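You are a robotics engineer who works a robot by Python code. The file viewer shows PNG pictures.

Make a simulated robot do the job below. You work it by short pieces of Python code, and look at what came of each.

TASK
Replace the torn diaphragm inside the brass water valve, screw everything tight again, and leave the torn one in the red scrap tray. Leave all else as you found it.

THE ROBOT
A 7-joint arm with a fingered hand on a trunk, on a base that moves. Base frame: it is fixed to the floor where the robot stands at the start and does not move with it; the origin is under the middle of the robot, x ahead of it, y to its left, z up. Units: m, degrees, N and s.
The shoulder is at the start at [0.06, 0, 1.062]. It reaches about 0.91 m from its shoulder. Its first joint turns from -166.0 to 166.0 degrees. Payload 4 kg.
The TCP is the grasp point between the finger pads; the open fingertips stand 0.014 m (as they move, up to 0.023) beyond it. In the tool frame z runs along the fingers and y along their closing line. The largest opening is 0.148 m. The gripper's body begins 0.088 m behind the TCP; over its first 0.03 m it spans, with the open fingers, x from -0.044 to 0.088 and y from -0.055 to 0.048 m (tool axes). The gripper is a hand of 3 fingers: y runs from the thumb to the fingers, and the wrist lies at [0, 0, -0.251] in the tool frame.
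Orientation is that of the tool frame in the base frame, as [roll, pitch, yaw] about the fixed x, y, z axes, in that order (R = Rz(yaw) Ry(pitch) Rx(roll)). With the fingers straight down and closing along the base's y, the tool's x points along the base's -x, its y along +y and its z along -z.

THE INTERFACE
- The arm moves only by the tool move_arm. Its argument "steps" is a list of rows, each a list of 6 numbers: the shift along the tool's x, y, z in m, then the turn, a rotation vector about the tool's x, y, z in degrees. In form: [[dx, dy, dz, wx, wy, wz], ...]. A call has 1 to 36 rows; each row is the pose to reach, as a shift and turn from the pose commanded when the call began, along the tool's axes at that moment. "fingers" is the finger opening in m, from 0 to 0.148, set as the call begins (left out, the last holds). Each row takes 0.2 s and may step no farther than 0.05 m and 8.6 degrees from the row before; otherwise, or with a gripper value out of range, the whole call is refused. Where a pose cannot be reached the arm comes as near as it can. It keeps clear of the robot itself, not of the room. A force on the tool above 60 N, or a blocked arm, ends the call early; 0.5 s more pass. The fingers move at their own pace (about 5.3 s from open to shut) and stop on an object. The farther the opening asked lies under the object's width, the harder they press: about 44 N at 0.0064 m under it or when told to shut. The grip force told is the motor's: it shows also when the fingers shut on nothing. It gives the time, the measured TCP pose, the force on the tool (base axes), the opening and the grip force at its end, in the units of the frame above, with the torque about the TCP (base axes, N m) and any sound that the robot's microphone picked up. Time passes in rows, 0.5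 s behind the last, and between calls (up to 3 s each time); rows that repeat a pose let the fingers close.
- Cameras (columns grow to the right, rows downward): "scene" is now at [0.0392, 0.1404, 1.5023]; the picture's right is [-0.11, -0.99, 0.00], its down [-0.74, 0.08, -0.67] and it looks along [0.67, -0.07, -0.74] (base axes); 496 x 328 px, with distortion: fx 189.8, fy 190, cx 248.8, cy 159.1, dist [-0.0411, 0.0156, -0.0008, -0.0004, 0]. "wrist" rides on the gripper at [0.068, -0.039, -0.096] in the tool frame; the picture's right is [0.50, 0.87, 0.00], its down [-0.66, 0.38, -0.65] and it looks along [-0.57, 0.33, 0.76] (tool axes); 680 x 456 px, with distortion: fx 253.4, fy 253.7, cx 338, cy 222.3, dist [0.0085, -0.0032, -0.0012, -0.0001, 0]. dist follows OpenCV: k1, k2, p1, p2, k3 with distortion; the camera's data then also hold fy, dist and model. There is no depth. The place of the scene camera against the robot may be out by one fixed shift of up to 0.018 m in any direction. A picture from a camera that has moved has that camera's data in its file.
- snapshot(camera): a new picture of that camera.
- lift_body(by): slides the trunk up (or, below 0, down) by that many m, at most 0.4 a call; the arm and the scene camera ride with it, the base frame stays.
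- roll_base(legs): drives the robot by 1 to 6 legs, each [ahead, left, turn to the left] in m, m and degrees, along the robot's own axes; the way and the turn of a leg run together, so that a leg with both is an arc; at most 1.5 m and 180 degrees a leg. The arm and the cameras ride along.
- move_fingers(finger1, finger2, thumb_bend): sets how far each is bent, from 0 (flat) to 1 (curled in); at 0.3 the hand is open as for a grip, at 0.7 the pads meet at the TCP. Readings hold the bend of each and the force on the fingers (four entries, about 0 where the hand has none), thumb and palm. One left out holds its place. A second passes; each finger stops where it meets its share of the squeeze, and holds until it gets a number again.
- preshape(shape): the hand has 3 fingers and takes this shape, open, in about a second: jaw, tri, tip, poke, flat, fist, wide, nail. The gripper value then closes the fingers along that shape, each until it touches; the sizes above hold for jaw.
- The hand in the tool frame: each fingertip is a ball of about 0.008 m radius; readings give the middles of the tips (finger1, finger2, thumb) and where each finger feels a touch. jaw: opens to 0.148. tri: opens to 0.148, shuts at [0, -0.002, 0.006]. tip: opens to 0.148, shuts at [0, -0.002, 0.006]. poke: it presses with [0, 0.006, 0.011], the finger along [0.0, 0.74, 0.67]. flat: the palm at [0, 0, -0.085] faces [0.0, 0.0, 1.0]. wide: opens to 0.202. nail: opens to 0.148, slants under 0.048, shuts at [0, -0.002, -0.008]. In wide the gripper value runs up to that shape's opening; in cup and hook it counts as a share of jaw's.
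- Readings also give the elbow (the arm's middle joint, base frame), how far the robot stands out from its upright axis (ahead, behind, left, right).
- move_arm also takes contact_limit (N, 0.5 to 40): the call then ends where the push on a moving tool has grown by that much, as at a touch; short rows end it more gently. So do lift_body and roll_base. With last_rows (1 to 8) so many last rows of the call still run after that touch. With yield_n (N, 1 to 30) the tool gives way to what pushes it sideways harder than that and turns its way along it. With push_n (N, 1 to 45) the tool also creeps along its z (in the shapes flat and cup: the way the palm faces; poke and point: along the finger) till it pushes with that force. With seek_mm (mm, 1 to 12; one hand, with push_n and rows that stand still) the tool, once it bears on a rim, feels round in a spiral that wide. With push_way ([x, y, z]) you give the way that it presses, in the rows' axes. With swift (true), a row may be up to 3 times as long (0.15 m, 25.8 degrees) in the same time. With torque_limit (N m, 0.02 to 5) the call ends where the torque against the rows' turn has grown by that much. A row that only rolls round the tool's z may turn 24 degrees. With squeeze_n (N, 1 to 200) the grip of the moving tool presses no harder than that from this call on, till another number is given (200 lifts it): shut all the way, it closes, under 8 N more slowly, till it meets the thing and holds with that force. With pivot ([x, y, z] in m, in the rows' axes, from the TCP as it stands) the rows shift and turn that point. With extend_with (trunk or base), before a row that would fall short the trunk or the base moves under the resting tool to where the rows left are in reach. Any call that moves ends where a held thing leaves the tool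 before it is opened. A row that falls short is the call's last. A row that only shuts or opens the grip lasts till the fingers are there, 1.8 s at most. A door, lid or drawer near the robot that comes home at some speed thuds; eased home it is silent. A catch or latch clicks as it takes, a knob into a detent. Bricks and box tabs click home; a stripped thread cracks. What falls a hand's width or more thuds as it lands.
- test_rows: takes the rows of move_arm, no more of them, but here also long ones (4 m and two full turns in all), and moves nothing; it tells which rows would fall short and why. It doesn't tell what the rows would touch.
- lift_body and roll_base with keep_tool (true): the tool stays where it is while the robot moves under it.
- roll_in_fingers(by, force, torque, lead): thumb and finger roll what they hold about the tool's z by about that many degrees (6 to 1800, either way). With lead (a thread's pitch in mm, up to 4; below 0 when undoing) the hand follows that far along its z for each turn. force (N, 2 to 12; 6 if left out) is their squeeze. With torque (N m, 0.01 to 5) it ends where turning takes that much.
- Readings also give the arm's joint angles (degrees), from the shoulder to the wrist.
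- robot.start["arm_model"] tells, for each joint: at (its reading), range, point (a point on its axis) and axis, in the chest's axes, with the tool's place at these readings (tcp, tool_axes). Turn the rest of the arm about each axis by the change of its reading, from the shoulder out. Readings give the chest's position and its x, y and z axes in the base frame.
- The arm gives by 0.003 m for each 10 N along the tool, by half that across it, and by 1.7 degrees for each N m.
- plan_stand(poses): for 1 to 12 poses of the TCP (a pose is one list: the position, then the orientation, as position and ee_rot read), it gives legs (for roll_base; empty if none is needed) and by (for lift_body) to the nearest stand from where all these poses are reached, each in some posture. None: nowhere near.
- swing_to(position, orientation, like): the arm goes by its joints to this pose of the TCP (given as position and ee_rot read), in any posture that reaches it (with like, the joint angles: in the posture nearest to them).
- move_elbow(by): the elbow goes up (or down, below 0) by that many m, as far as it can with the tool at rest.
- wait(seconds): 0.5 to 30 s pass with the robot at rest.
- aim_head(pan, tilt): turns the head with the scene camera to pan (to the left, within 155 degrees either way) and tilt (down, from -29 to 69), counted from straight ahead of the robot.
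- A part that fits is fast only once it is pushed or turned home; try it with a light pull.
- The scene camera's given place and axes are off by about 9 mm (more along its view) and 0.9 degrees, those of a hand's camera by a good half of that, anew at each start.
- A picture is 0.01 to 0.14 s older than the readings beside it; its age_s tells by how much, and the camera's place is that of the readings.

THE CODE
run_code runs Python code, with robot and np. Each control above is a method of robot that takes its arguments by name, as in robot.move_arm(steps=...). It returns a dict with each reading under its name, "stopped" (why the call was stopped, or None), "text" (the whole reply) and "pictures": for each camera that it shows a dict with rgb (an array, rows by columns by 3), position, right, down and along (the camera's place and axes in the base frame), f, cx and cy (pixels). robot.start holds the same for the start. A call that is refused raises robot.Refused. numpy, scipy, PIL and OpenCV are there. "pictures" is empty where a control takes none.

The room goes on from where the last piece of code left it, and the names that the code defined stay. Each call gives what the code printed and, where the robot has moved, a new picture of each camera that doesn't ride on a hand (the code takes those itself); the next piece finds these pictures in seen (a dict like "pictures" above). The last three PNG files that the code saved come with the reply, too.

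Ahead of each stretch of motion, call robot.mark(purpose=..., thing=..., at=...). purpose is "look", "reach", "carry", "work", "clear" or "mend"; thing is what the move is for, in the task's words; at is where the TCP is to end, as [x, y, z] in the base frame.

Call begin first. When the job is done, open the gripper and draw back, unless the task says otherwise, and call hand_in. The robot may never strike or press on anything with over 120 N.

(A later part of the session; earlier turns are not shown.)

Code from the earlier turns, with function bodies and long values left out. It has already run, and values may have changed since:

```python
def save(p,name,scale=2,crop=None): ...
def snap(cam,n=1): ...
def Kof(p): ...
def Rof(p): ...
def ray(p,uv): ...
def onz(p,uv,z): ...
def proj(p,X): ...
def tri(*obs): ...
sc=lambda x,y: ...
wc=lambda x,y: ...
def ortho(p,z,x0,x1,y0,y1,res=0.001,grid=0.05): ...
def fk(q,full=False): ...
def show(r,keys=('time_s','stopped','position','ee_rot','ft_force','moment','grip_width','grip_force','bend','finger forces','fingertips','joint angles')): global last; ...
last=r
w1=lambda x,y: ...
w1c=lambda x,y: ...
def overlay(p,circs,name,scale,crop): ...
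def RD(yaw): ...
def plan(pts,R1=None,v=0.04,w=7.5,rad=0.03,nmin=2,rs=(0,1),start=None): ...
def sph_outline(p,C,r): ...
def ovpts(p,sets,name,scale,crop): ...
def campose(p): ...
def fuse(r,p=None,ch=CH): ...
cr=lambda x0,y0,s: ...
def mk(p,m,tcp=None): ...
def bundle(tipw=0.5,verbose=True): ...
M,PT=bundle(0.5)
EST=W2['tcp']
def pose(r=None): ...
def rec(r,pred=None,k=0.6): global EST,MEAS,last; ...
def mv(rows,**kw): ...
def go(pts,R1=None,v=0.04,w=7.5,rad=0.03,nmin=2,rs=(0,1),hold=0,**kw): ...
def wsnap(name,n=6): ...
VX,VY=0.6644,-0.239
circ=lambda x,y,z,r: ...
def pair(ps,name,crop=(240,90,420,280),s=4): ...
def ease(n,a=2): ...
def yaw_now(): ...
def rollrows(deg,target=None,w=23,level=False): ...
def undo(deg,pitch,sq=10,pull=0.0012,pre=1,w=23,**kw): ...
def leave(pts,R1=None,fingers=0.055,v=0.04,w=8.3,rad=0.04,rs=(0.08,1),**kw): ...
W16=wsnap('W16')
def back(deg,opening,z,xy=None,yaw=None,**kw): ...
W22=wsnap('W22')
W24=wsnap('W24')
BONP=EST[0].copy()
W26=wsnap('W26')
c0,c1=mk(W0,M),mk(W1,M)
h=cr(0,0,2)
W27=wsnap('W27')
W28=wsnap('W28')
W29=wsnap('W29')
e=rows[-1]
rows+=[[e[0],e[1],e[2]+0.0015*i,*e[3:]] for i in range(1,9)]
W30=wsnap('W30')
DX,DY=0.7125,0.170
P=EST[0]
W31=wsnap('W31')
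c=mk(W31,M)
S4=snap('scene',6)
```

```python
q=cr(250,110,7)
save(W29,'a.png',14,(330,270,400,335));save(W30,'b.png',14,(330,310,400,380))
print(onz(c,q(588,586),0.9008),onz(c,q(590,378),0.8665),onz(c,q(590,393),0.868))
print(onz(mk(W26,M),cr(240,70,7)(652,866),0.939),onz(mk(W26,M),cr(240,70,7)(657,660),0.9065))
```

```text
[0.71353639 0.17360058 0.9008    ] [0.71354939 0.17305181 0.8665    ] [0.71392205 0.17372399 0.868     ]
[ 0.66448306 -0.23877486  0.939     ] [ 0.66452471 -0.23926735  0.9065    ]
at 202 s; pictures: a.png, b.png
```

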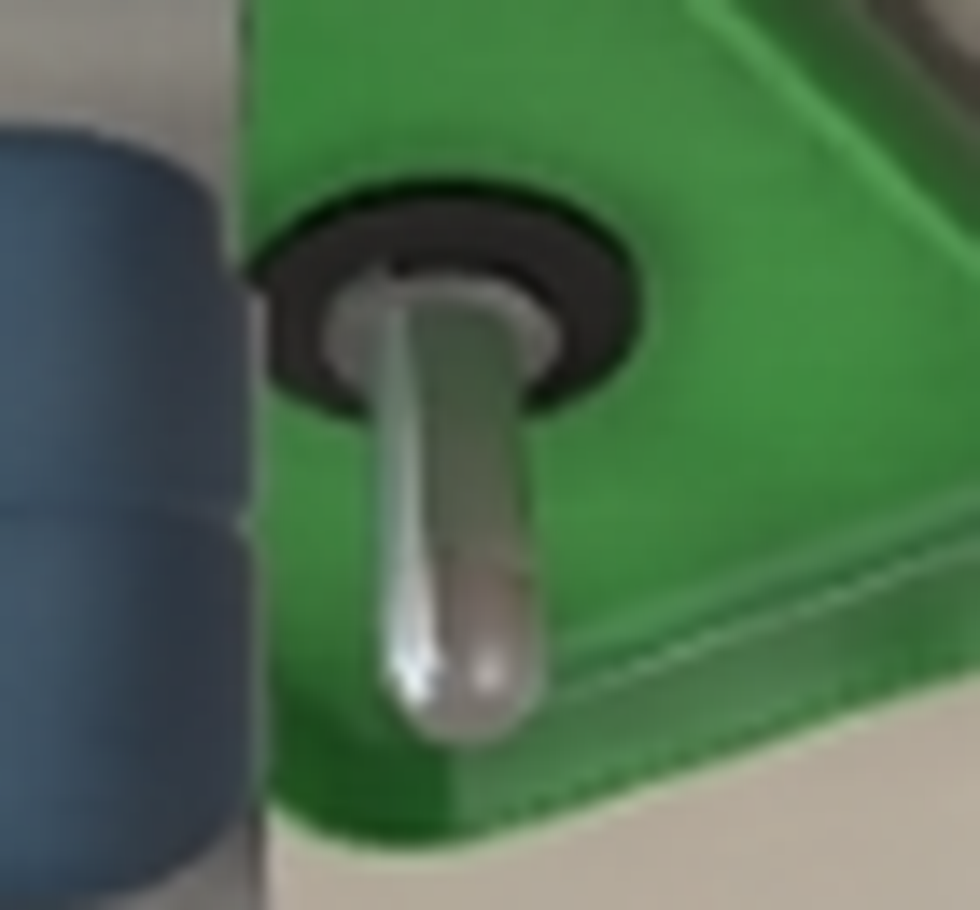

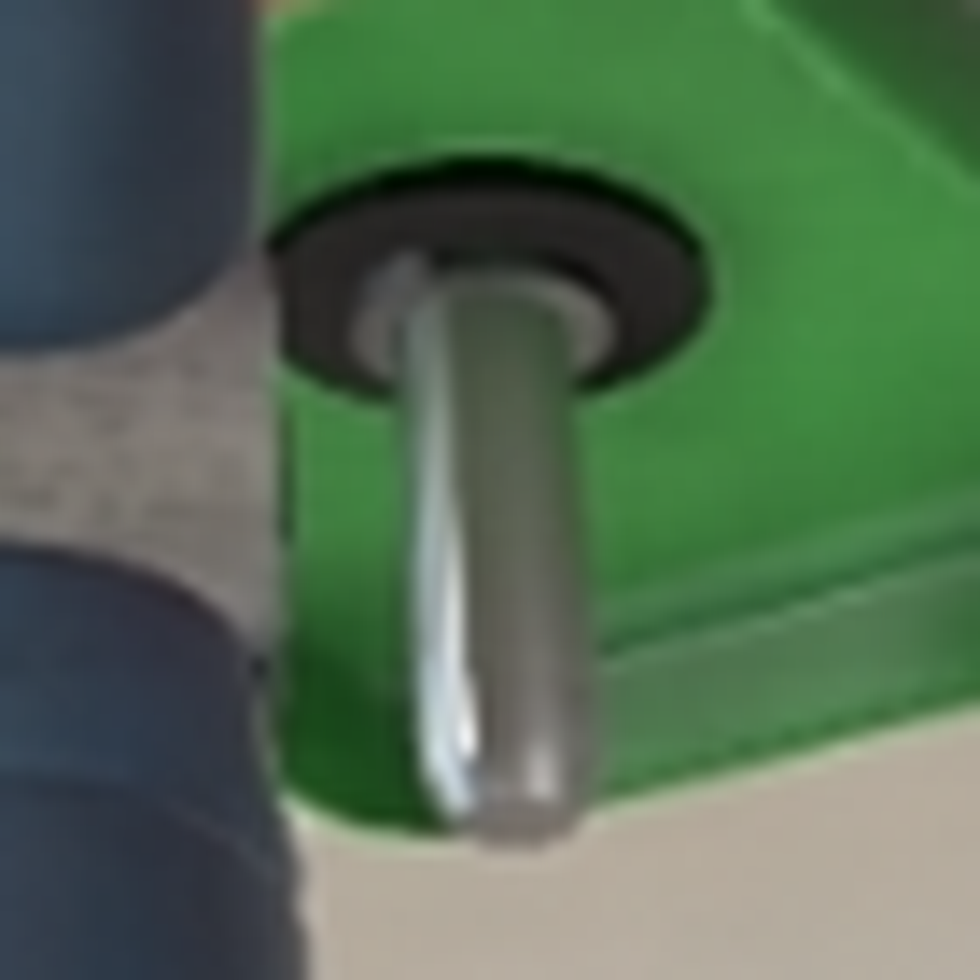

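```python
X,e=tri((c,q(588,586)),(mk(W29,M),cr(330,270,14)(466,718)),(mk(W30,M),cr(330,310,14)(514,826)));print(X,e)
print(tri((c,q(590,393)),(mk(W29,M),cr(330,270,14)(442,338)),(mk(W30,M),cr(330,310,14)(484,330))))
assert np.linalg.norm(X-[0.7135,0.173,0.901])<0.003
DX,DY=X[:2]
robot.mark(purpose='reach',thing='new diaphragm',at=[DX,DY,0.8965])
go([[DX,DY,0.917],[DX,DY,0.8965]],210,v=0.01,rad=0.005)
mv([[0]*6]*2,fingers=0,squeeze_n=10)
W32=wsnap('W32');pair([W27,W32],'a.png')
```

```text
[0.7139 0.1735 0.9008] [0.0003, 0.0006, 0.0003]
(array([0.7135, 0.1731, 0.8694]), [0.0, 0.0004, 0.0005])
time_s: 203.9 | position: [0.7134, 0.1748, 0.8953] | ft_force: [0.7, 0.3, 0.5] | moment: [0.01, -0.01, 0.02] | grip_width: 0.0217 | grip_force: 0.0 | finger forces: [0.0, 0.0, 0.0, 0.0, 0.0, 0.0] | fingertips: [[0.017, 0.0085, 0.0056], [-0.0172, 0.0089, 0.0055], [0.0004, -0.0193, 0.0061]] | joint angles: [2.6, 33.3, 32.5, 102.8, -22.4, 50.5, -79.8] | joints allow a turn about the tool's z of: [320.0, -120.0] | chest position: [0.2269, 0.0001, 1.0607]
  -> meas [0.714  0.1746 0.8966] [ 179.89    0.07 -150.11] ('pred', array([0.7139, 0.1735, 0.8965]))
time_s: 205.2 | position: [0.7133, 0.1747, 0.8952] | ft_force: [-0.5, 0.6, 0.1] | mean force: [-0.13, 0.07, 0.31] | moment: [0.01, 0.03, -0.03] | grip_width: 0.0078 | grip_force: 7.1 | finger forces: [7.4, 6.8, 0.1, 0.0, 7.0, 0.0] | fingertips: [[0.01, 0.0071, 0.0056], [-0.0085, 0.0055, 0.0063], [-0.0001, -0.0119, 0.0051]] | touch: [[0.0057, 0.004, 0.0062], [-0.0044, 0.0019, 0.0059], [0.001, -0.0056, 0.0063]] | joint angles: [2.6, 33.3, 32.5, 102.8, -22.4, 50.5, -79.8] | joints allow a turn about the tool's z of: [320.0, -120.0] | chest position: [0.2269, 0.0001, 1.0607]
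  -> meas [0.714  0.1746 0.8966] [ 179.89    0.06 -150.11] ('pred', array([0.714 , 0.1742, 0.8966]))
at 205 s; pictures: scene, a.png
```

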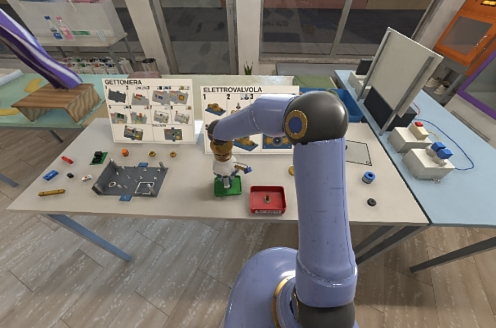

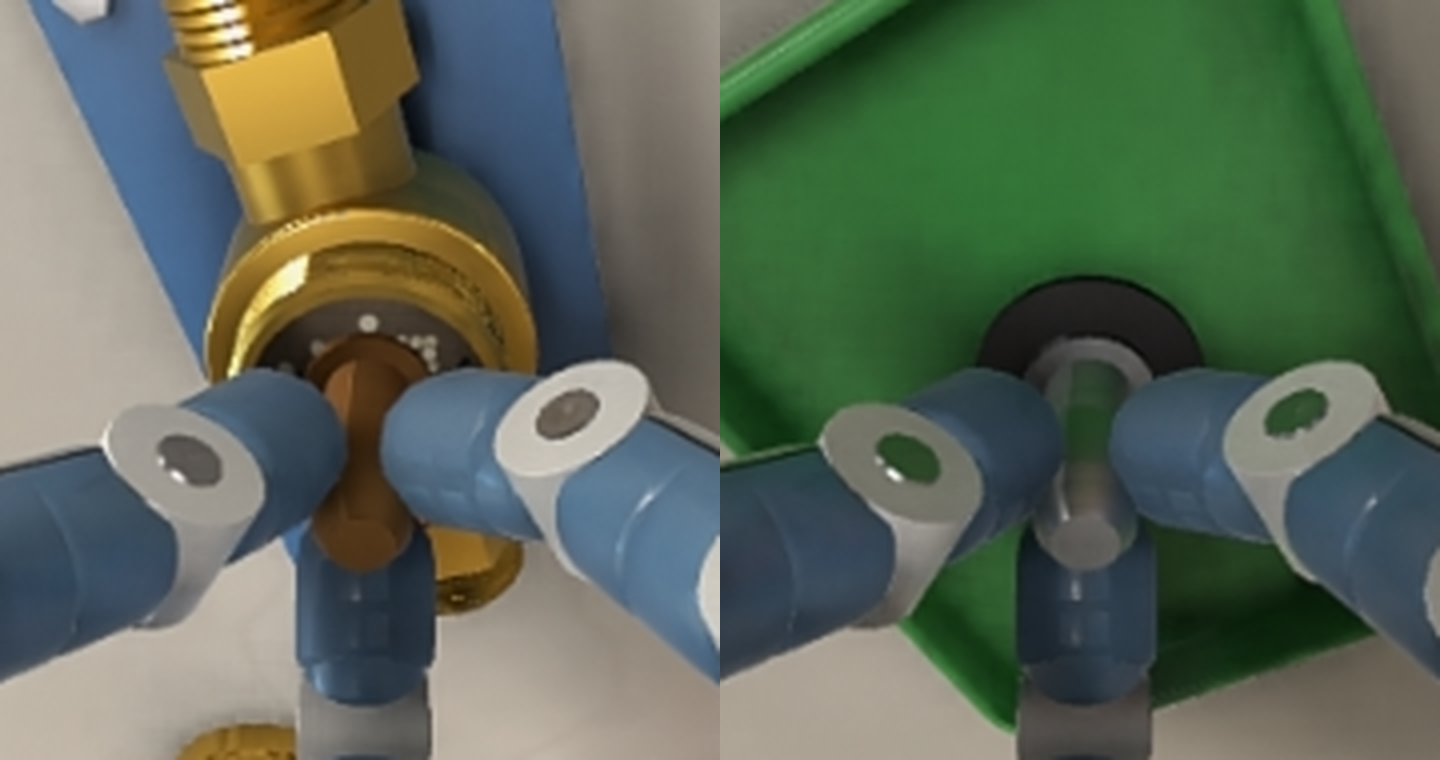

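```python
robot.mark(purpose='carry',thing='new diaphragm',at=[VX,VY,0.9345])
go([[DX,DY,0.975],[VX,VY,0.98],[VX,VY,0.95]],215,rad=0.045)
W33=wsnap('W33');pair([W28,W33],'a.png')
c=mk(W33,M);P,R=W33['tcp']
tc=lambda x,y,z,r:P+R.apply(circ(x,y,z,r))
ovpts(c,[circ(VX,VY,0.900,0.023),circ(VX,VY,0.909,0.0165),tc(0,0,0.03,0.015),tc(0,0,-0.005,0.004)],'b.png',8,(260,110,410,250))
```

```text
time_s: 209.0 | position: [0.6648, -0.2399, 0.9489] | ft_force: [-1.0, -0.4, -0.8] | moment: [0.02, -0.01, -0.02] | grip_width: 0.0079 | grip_force: 10.1 | finger forces: [9.4, 7.9, 0.0, 0.0, 9.4, 0.1] | fingertips: [[0.0102, 0.0063, 0.0057], [-0.0085, 0.0055, 0.0063], [-0.0001, -0.0119, 0.0051]] | touch: [[0.0056, 0.0032, 0.006], [-0.0038, 0.0021, 0.0059], [0.0012, -0.0062, 0.0056]] | joint angles: [51.8, 24.6, 24.3, 102.5, -11.7, 55.7, -147.6] | joints allow a turn about the tool's z of: [360.0, -60.0] | chest position: [0.2269, -0.0, 1.0607]
  -> meas [ 0.6655 -0.2404  0.9497] [ 179.7     0.1  -145.12] ('pred', array([ 0.6644, -0.239 ,  0.95  ]))
at 209 s; pictures: scene, a.png, b.png
```

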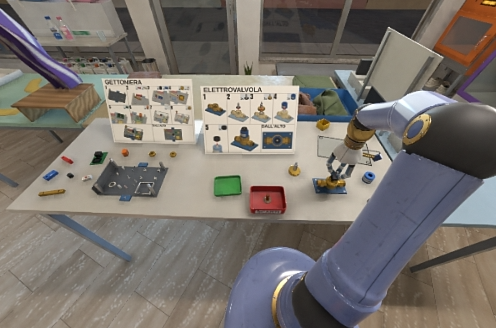

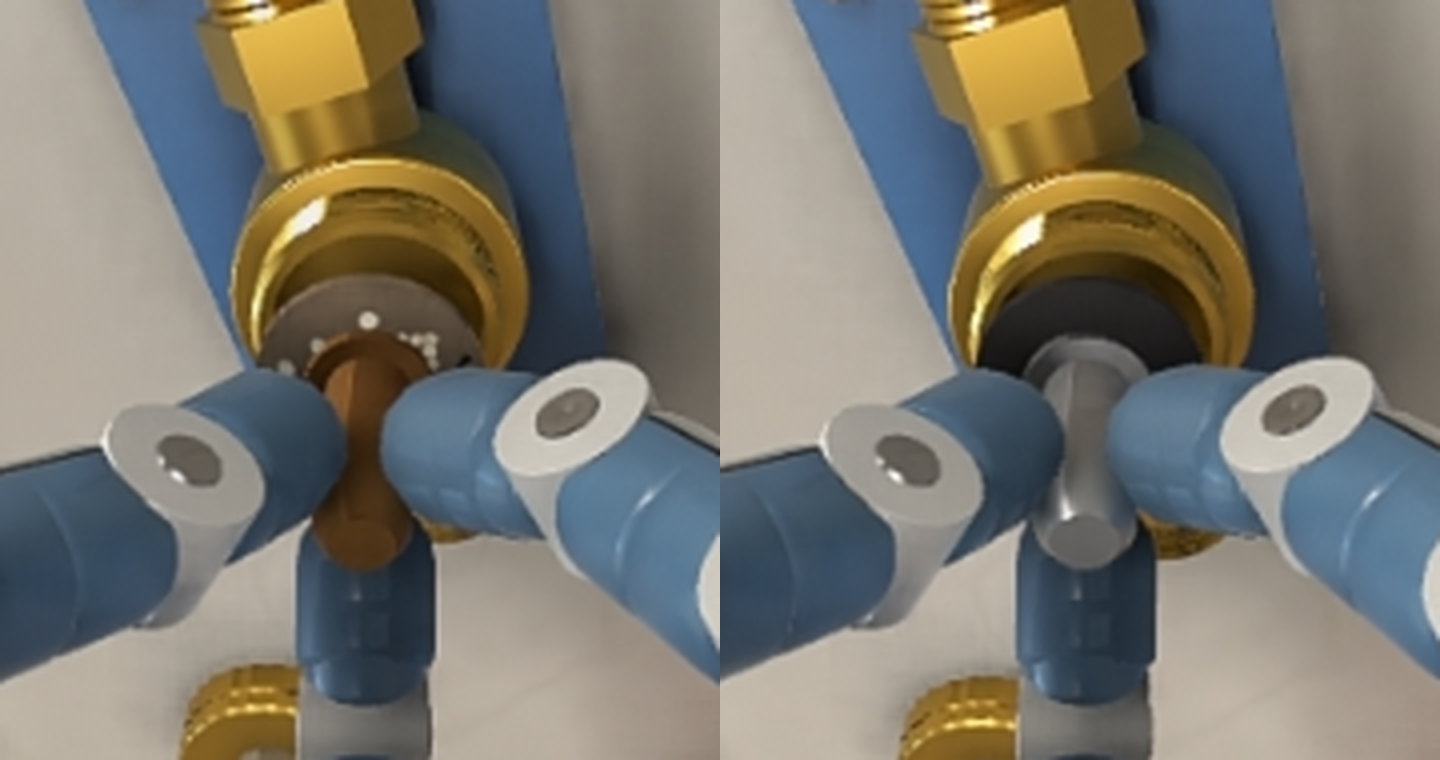

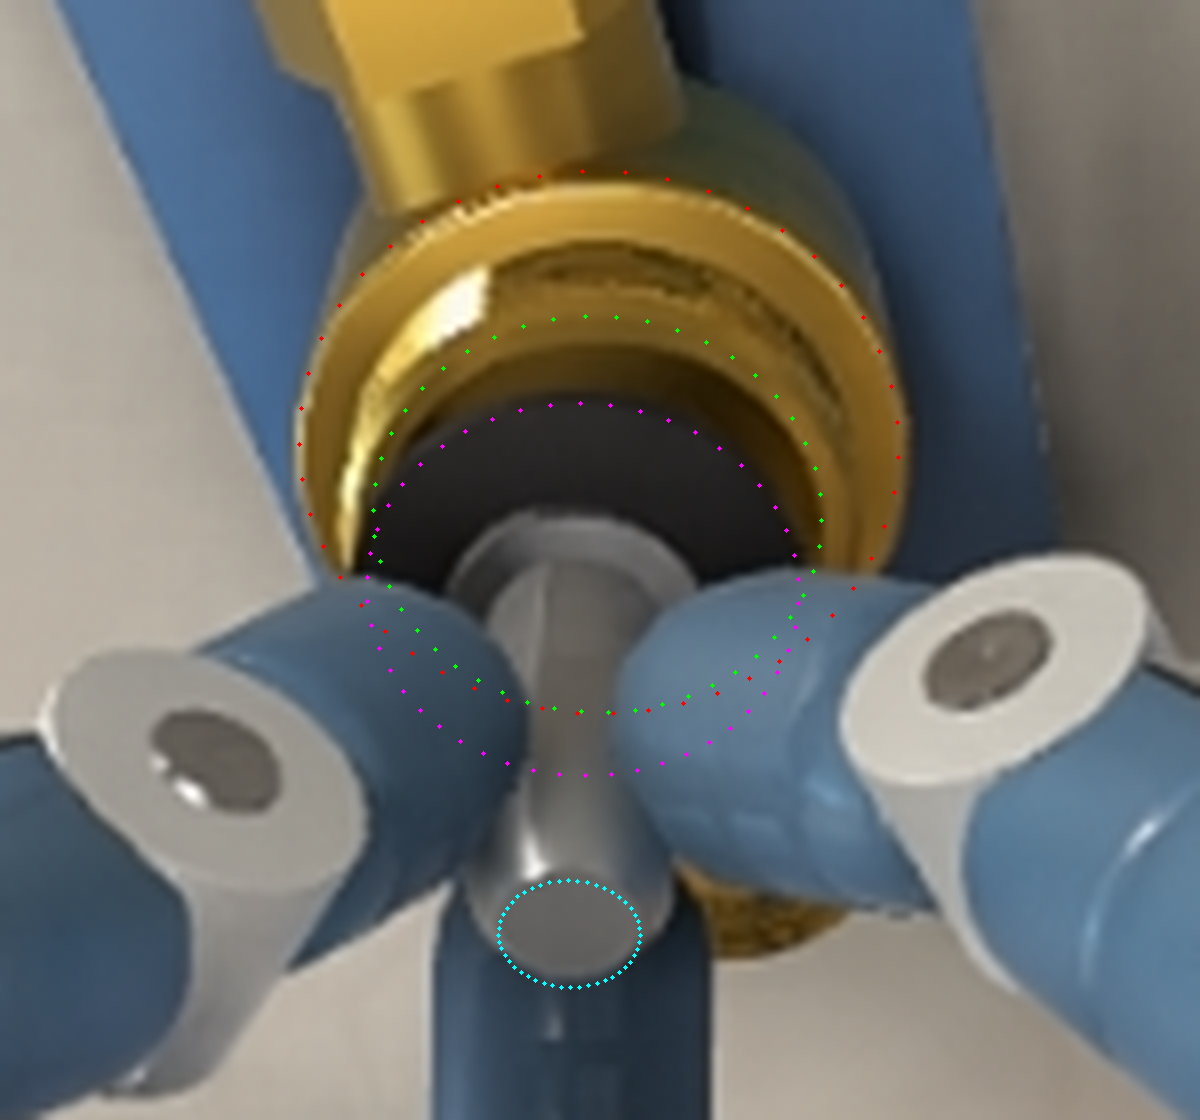

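```python
go([[VX,VY+0.0003,0.9465],[VX,VY+0.0003,0.930]],215,v=0.0016,rad=0.001,contact_limit=3)
W34=wsnap('W34');pair([W27,W34],'a.png')
```

```text
time_s: 211.9 | position: [0.664, -0.2391, 0.9365] | ft_force: [0.7, 0.0, -1.2] | moment: [0.0, -0.02, 0.02] | grip_width: 0.0082 | grip_force: 10.1 | finger forces: [10.0, 8.4, 0.0, 0.2, 9.6, 0.0] | fingertips: [[0.0102, 0.0063, 0.0057], [-0.0085, 0.0055, 0.0063], [-0.0003, -0.0109, 0.0045]] | touch: [[0.0057, 0.0023, 0.0052], [-0.0034, 0.0017, 0.0057], [0.0006, -0.0057, 0.005]] | joint angles: [51.5, 25.4, 24.1, 103.8, -12.3, 53.7, -147.0] | joints allow a turn about the tool's z of: [360.0, -60.0] | chest position: [0.2269, -0.0, 1.0607] | stopped in row 12: the force on the tool changed by as much as was asked; the commanded pose now lies on the row's line, as far along as the tool got
  -> meas [ 0.6645 -0.2383  0.9375] [ 179.7     0.11 -145.1 ] ('pred', array([ 0.6644, -0.2387,  0.93  ]))
at 212 s; pictures: scene, a.png
```

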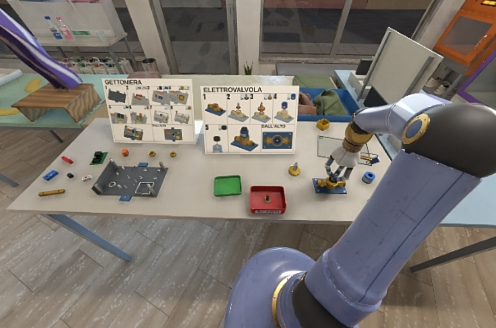

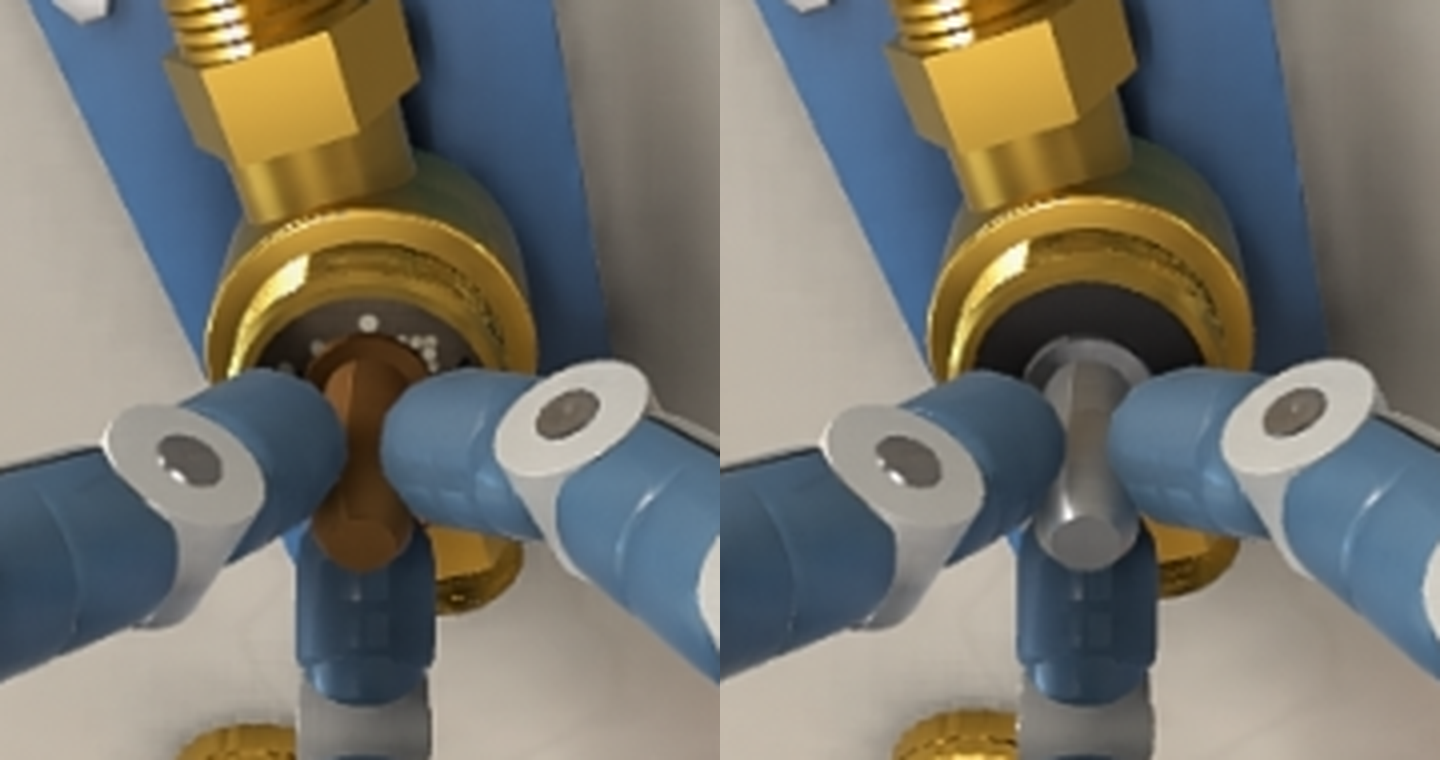

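```python
robot.mark(purpose='work',thing='new diaphragm',at=[VX,VY,0.934])
go([[VX,VY+0.0002,0.931]],None,v=0.001,contact_limit=10)
W35=wsnap('W35');pair([W27,W35],'a.png')
```

```text
time_s: 214.0 | position: [0.6639, -0.239, 0.9326] | ft_force: [1.1, 1.1, 2.4] | moment: [0.03, 0.06, -0.01] | grip_width: 0.0087 | grip_force: 10.3 | finger forces: [10.4, 9.4, 0.0, 0.0, 10.4, 0.0] | fingertips: [[0.0102, 0.0063, 0.0057], [-0.0085, 0.0055, 0.0063], [-0.0003, -0.0109, 0.0045]] | touch: [[0.0064, 0.0032, 0.0062], [-0.0044, 0.0031, 0.0059], [0.0016, -0.0066, 0.0044]] | joint angles: [51.1, 25.7, 23.8, 104.3, -13.0, 52.7, -146.5] | joints allow a turn about the tool's z of: [360.0, -60.0] | chest position: [0.2269, 0.0002, 1.0607]
  -> meas [ 0.6645 -0.2384  0.9325] [-179.94   -0.2  -145.03] ('pred', array([ 0.6644, -0.2388,  0.931 ]))
at 214 s; pictures: scene, a.png
```

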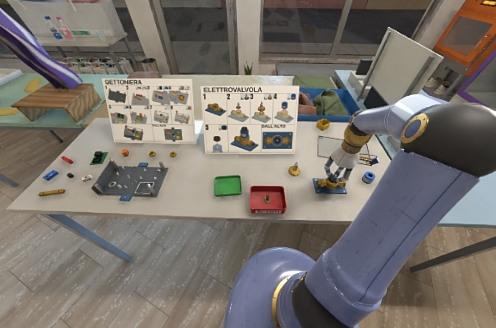

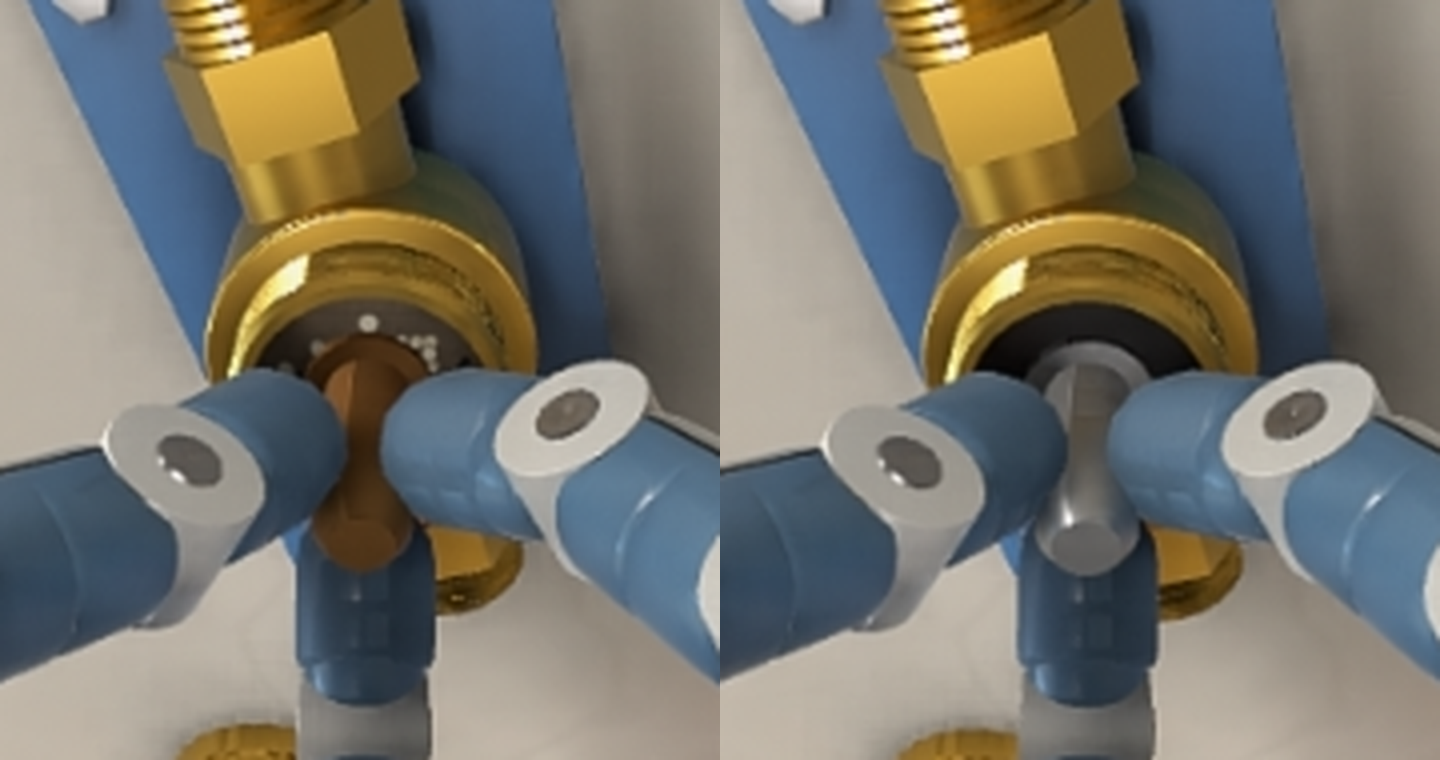

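```python
robot.mark(purpose='reach',thing='brass bonnet',at=[*BONP[:2],0.8765])
P=EST[0]
leave([[P[0],P[1],0.982],[*BONP[:2],0.972],[*BONP[:2],0.905]],215,fingers=0.06,rad=0.03)
W36=wsnap('W36');c=mk(W36,M)
ovpts(c,[circ(*BONP[:2],0.8765,0.024),circ(*BONP[:2],0.9235,0.003)],'a.png',6,(240,100,430,300))
S5=snap('scene',6);save(S5,'c.png',12,(280,140,380,210))
```

```text
time_s: 218.0 | position: [0.7537, -0.1171, 0.9028] | ft_force: [-0.5, 0.3, -0.3] | moment: [0.0, 0.01, 0.02] | grip_width: 0.0597 | grip_force: 0.1 | finger forces: [0.0, 0.0, 0.0, 0.1, 0.1, 0.0] | fingertips: [[0.0323, 0.0195, 0.0061], [-0.0333, 0.0191, 0.0066], [0.0002, -0.0382, 0.0058]] | joint angles: [32.4, 33.8, 25.1, 97.5, -17.6, 52.5, -125.6] | joints allow a turn about the tool's z of: [360.0, -80.0] | chest position: [0.2271, -0.0001, 1.0607]
  -> meas [ 0.7546 -0.1162  0.9037] [-179.86   -0.08 -144.67] ('pred', array([ 0.7551, -0.1152,  0.905 ]))
at 218 s; pictures: scene, a.png, c.png
```

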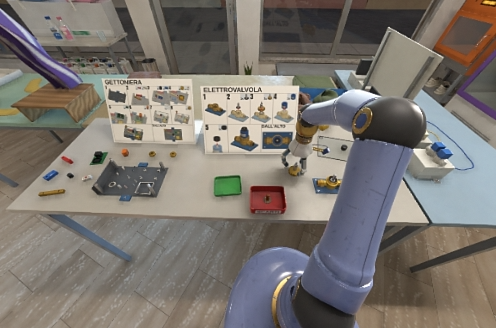

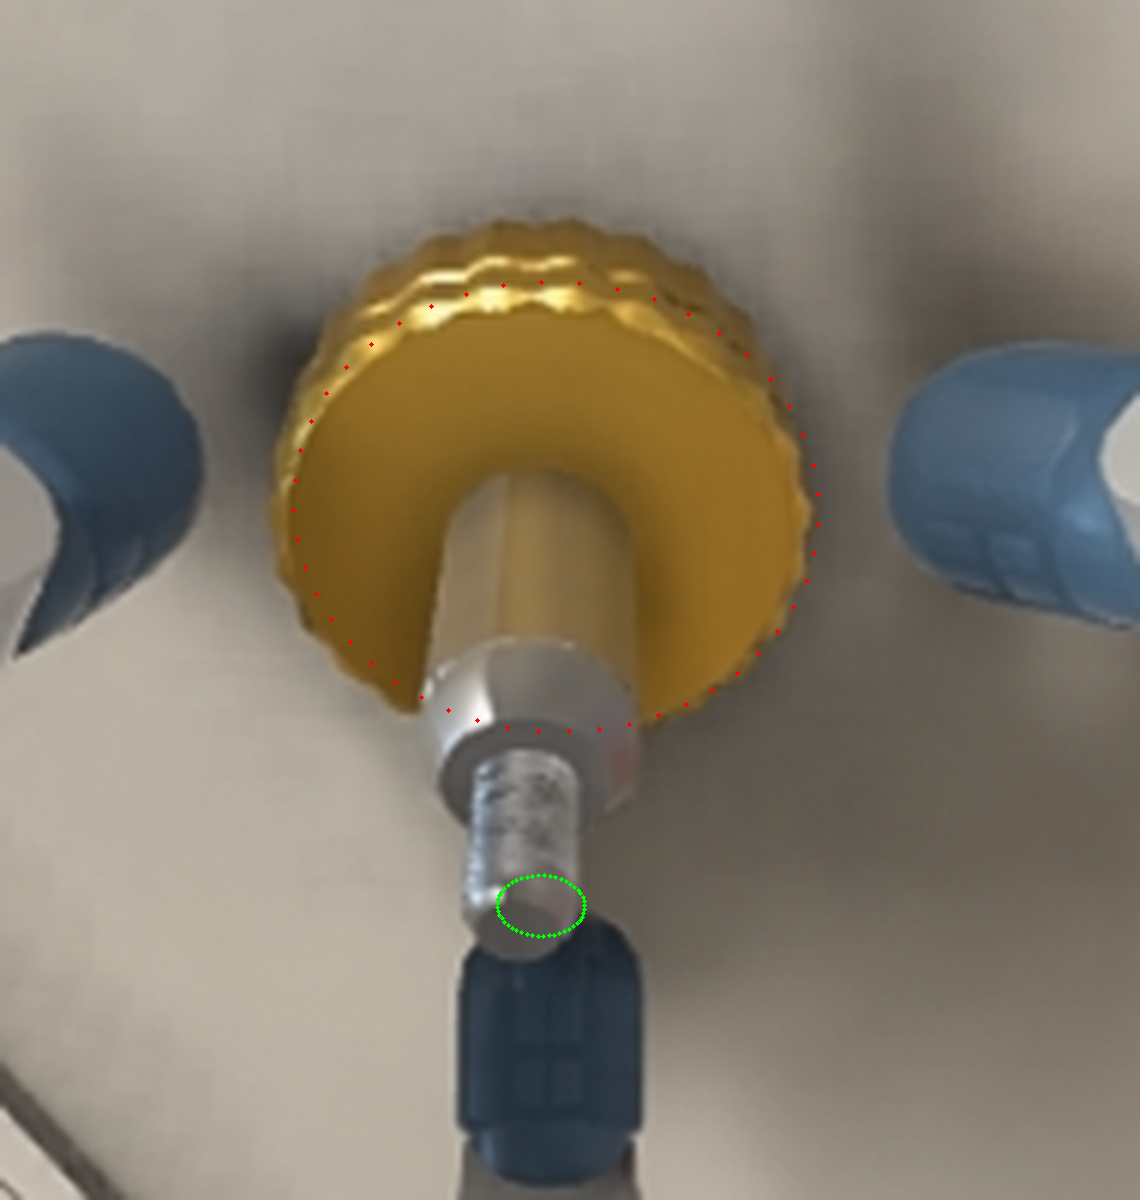

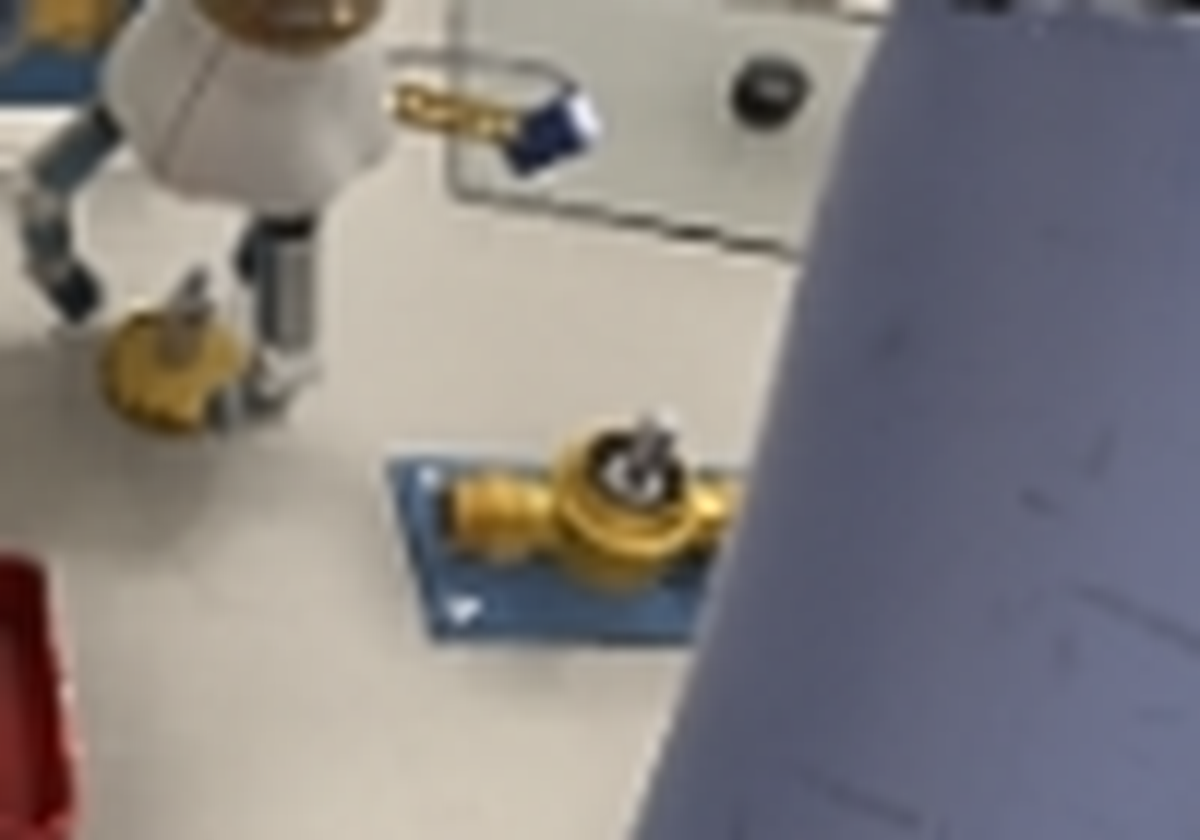

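```python
go([[0.7561,-0.1156,0.8768]],215,v=0.009,fingers=0.056)
mv([[0]*6]*2,fingers=0,squeeze_n=14)
W37=wsnap('W37')
assert 0.041<last['grip_width']<0.048
robot.mark(purpose='carry',thing='brass bonnet',at=[VX,VY,0.92])
P=EST[0]
go([[P[0],P[1],0.985],[VX,VY,0.985],[VX,VY,0.964]],220,rad=0.04)
W38=wsnap('W38');pair([W24,W38],'a.png',(220,60,440,330),3)
c=mk(W38,M);P,R=W38['tcp']
ovpts(c,[circ(VX,VY,0.900,0.023),circ(VX,VY,0.9065,0.009),tc(0,0,0.0,0.024),tc(0,0,-0.048,0.003)],'b.png',6,(240,110,430,330))
```

```text
time_s: 219.6 | position: [0.7551, -0.1139, 0.8763] | ft_force: [0.5, 0.2, 0.3] | moment: [-0.04, 0.02, -0.03] | grip_width: 0.0566 | grip_force: 0.1 | finger forces: [0.1, 0.0, 0.0, 0.0, 0.0, 0.0] | fingertips: [[0.0313, 0.0177, 0.0059], [-0.0295, 0.0181, 0.0059], [0.0005, -0.0368, 0.0061]] | joint angles: [31.9, 36.6, 24.2, 98.4, -18.5, 49.1, -124.6] | joints allow a turn about the tool's z of: [360.0, -80.0] | chest position: [0.2269, -0.0, 1.0607]
  -> meas [ 0.7549 -0.115   0.8763] [ 179.7     0.18 -145.09] ('pred', array([ 0.7561, -0.1156,  0.8768]))
time_s: 220.9 | position: [0.7553, -0.1139, 0.8759] | ft_force: [1.2, 0.5, 0.2] | mean force: [0.02, -0.14, -0.08] | moment: [0.01, 0.0, -0.03] | grip_width: 0.0446 | grip_force: 13.7 | finger forces: [11.3, 12.0, 0.1, 0.0, 12.5, 0.0] | fingertips: [[0.0254, 0.0148, 0.0048], [-0.0254, 0.0151, 0.0051], [-0.0006, -0.0288, 0.0058]] | touch: [[0.0195, 0.0129, 0.0046], [-0.0205, 0.0116, 0.0053], [-0.0009, -0.0242, 0.0051]] | joint angles: [31.9, 36.6, 24.2, 98.4, -18.5, 49.1, -124.6] | joints allow a turn about the tool's z of: [360.0, -80.0] | chest position: [0.227, -0.0, 1.0607]
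  -> meas [ 0.755 -0.115  0.876] [ 179.7     0.19 -145.09] ('pred', array([ 0.7554, -0.1152,  0.8765]))
time_s: 223.3 | position: [0.6653, -0.238, 0.963] | ft_force: [0.2, -0.3, -2.1] | moment: [-0.02, -0.01, -0.03] | grip_width: 0.0447 | grip_force: 14.1 | finger forces: [12.8, 13.0, 0.1, 0.0, 12.4, 0.1] | fingertips: [[0.0254, 0.0148, 0.0048], [-0.0244, 0.0162, 0.0054], [-0.0006, -0.0288, 0.0058]] | touch: [[0.0211, 0.0119, 0.0054], [-0.0212, 0.013, 0.0053], [0.0002, -0.0245, 0.0064]] | joint angles: [52.6, 23.0, 25.5, 102.2, -11.8, 57.2, -152.6] | joints allow a turn about the tool's z of: [360.0, -60.0] | chest position: [0.227, -0.0001, 1.0607]
  -> meas [ 0.6652 -0.2387  0.964 ] [-179.78   -0.12 -139.86] ('pred', array([ 0.6644, -0.239 ,  0.964 ]))
at 223 s; pictures: scene, a.png, b.png
```

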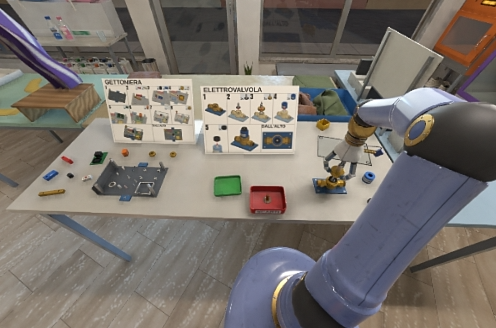

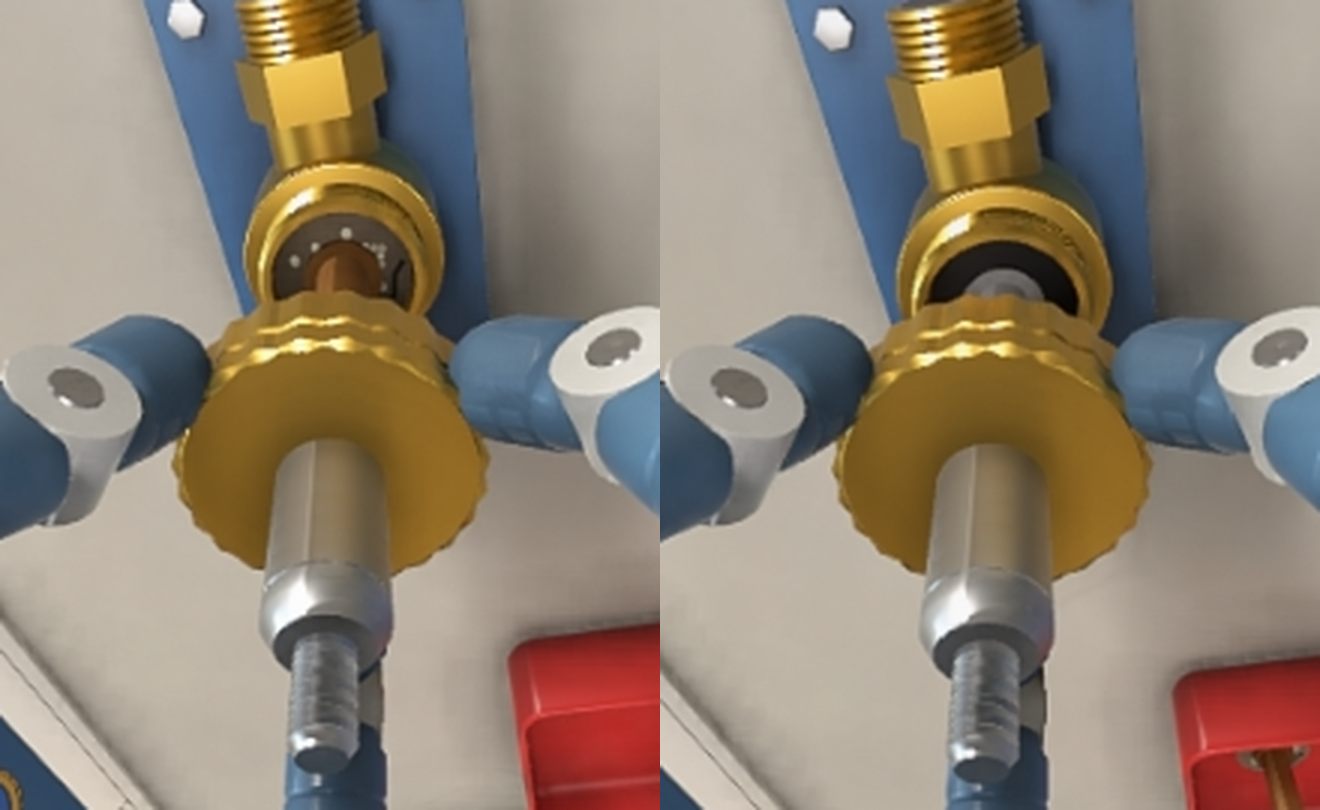

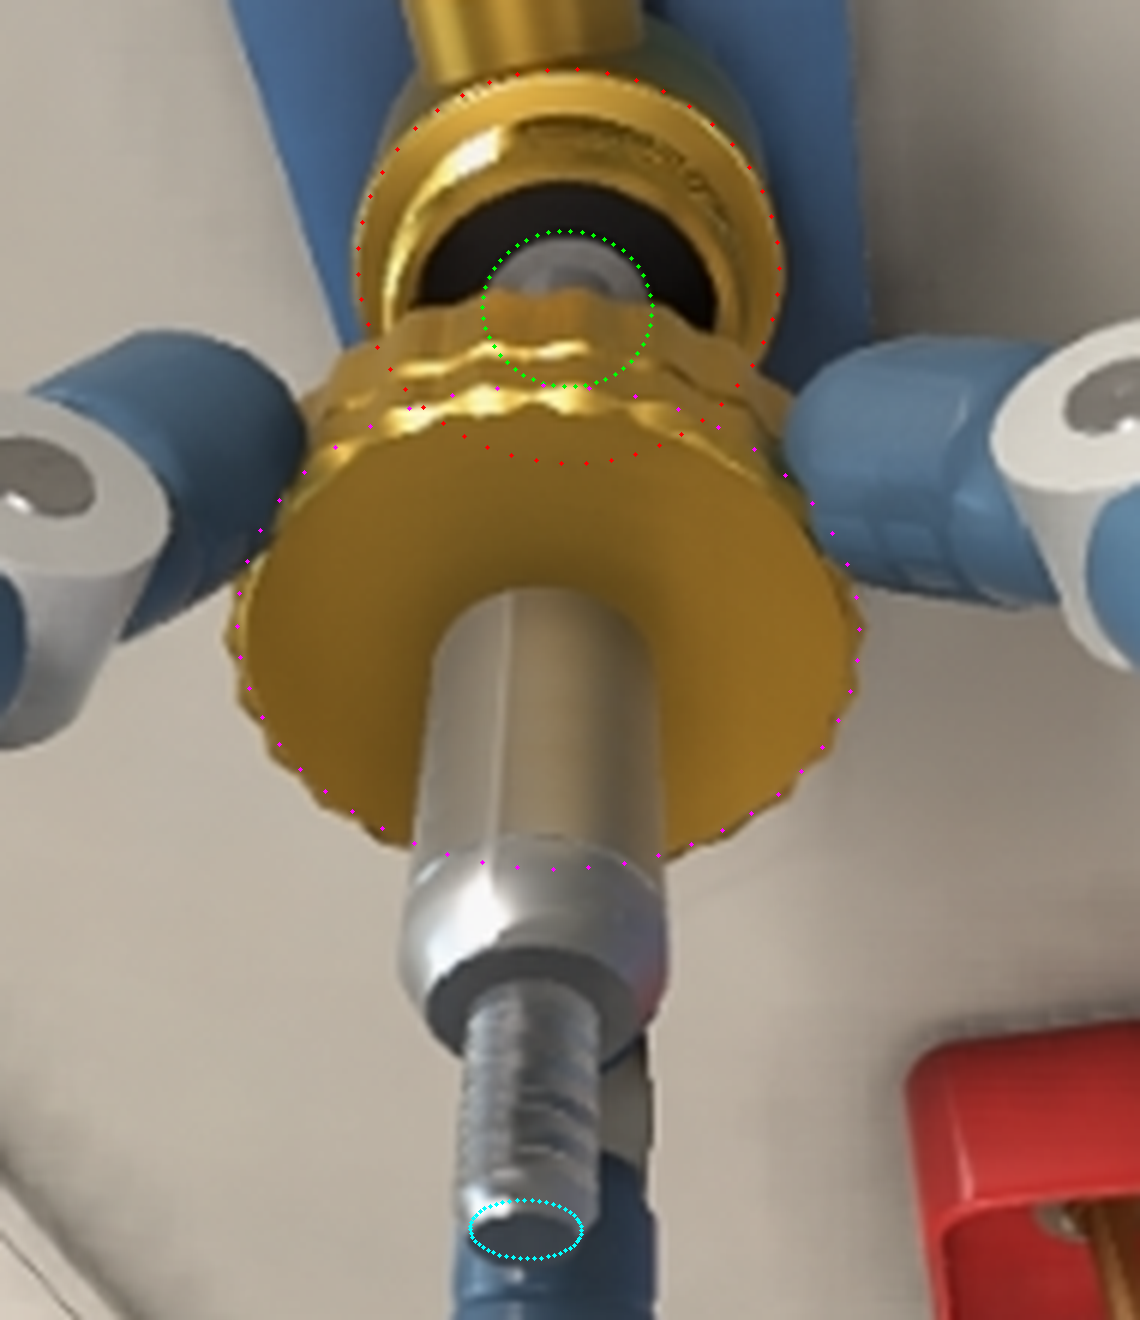

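```python
rows=plan([[VX,VY,0.958],[VX,VY,0.927]],220,v=0.004,rad=0.002)
e=rows[-1];rows+=[[e[0],e[1],e[2]+0.0012*i,*e[3:]] for i in range(1,11)]
mv(rows,contact_limit=5)
W39=wsnap('W39');pair([W22,W39],'a.png',(220,100,440,330),3)
```

```text
time_s: 228.7 | position: [0.6641, -0.2381, 0.9194] | ft_force: [0.2, 0.5, 0.1] | moment: [0.0, 0.05, 0.04] | grip_width: 0.0446 | grip_force: 14.1 | finger forces: [13.4, 14.1, 0.0, 0.0, 12.3, 0.1] | fingertips: [[0.0254, 0.0148, 0.0048], [-0.0244, 0.0162, 0.0054], [-0.0006, -0.0288, 0.0058]] | touch: [[0.0198, 0.0132, 0.0047], [-0.0208, 0.0128, 0.005], [-0.0001, -0.0241, 0.0062]] | joint angles: [51.4, 26.9, 24.2, 105.3, -14.2, 50.5, -150.6] | joints allow a turn about the tool's z of: [360.0, -60.0] | chest position: [0.2269, -0.0, 1.0607] | stopped in row 23: the force on the tool changed by as much as was asked; the commanded pose now lies on the row's line, as far along as the tool got
  -> meas [ 0.6646 -0.2382  0.9195] [-179.76   -0.1  -139.83] ('pred', array([ 0.6644, -0.239 ,  0.915 ]))
at 229 s; pictures: scene, a.png
```

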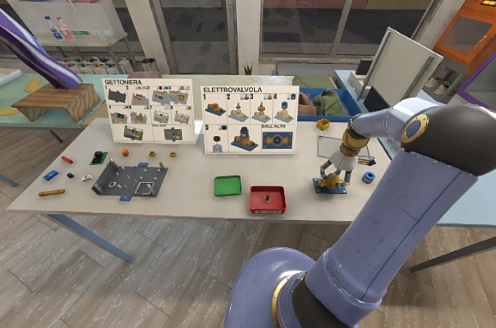

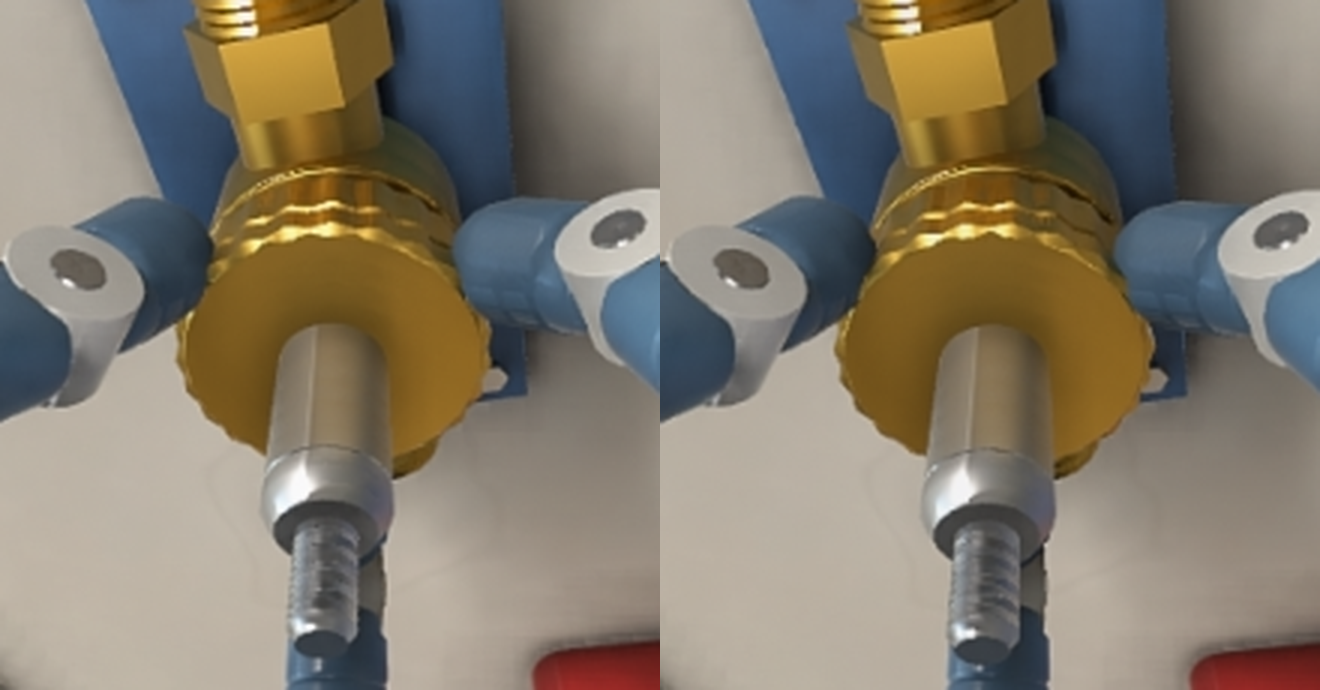

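```python
robot.mark(purpose='work',thing='brass bonnet',at=[VX,VY,0.915])
def screw(deg,pitch,sq=14,push=0.0005,pre=1,w=23,tq=0.2,endpull=0.0,**kw):
    rr=rollrows(deg,w=w);n=len(rr)
    for i,r in enumerate(rr):
        k=np.clip((i+1-(n-2))/2,0,1) if endpull else 0
        r[2]=r[5]/360*pitch/1000+push*(1-k)-endpull*k
    rows=[[0]*6]*pre+rr+([rr[-1]]*2 if endpull else [])
    return mv(rows,fingers=0,squeeze_n=sq,torque_limit=tq,**kw)
screw(310,1.5,push=0.0008,pre=0,w=20,tq=0.25,endpull=0.0018)
W40=wsnap('W40');pair([W16,W40],'a.png',(220,100,440,330),3)
```

```text
time_s: 232.7 | position: [0.6636, -0.2392, 0.9163] | ft_force: [-0.8, 0.7, -4.6] | mean force: [0.09, 0.94, -4.21] | moment: [0.04, 0.06, 0.01] | grip_width: 0.0451 | grip_force: 14.0 | finger forces: [12.1, 13.8, 0.0, 0.1, 11.2, 0.0] | fingertips: [[0.0244, 0.0145, 0.0049], [-0.0252, 0.015, 0.0055], [-0.0003, -0.0293, 0.0048]] | touch: [[0.0194, 0.0134, 0.0044], [-0.0214, 0.0136, 0.0056], [0.0004, -0.0238, 0.0048]] | joint angles: [-1.7, 32.2, -44.3, 105.1, 27.3, 53.9, 125.1] | joints allow a turn about the tool's z of: [70.0, -360.0] | chest position: [0.2271, -0.0, 1.0606]
  -> meas [ 0.6641 -0.2392  0.9179] [179.92   0.02 -89.84] ('pred', array([ 0.6646, -0.2382,  0.92  ]))
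at 233 s; pictures: scene, a.png
```

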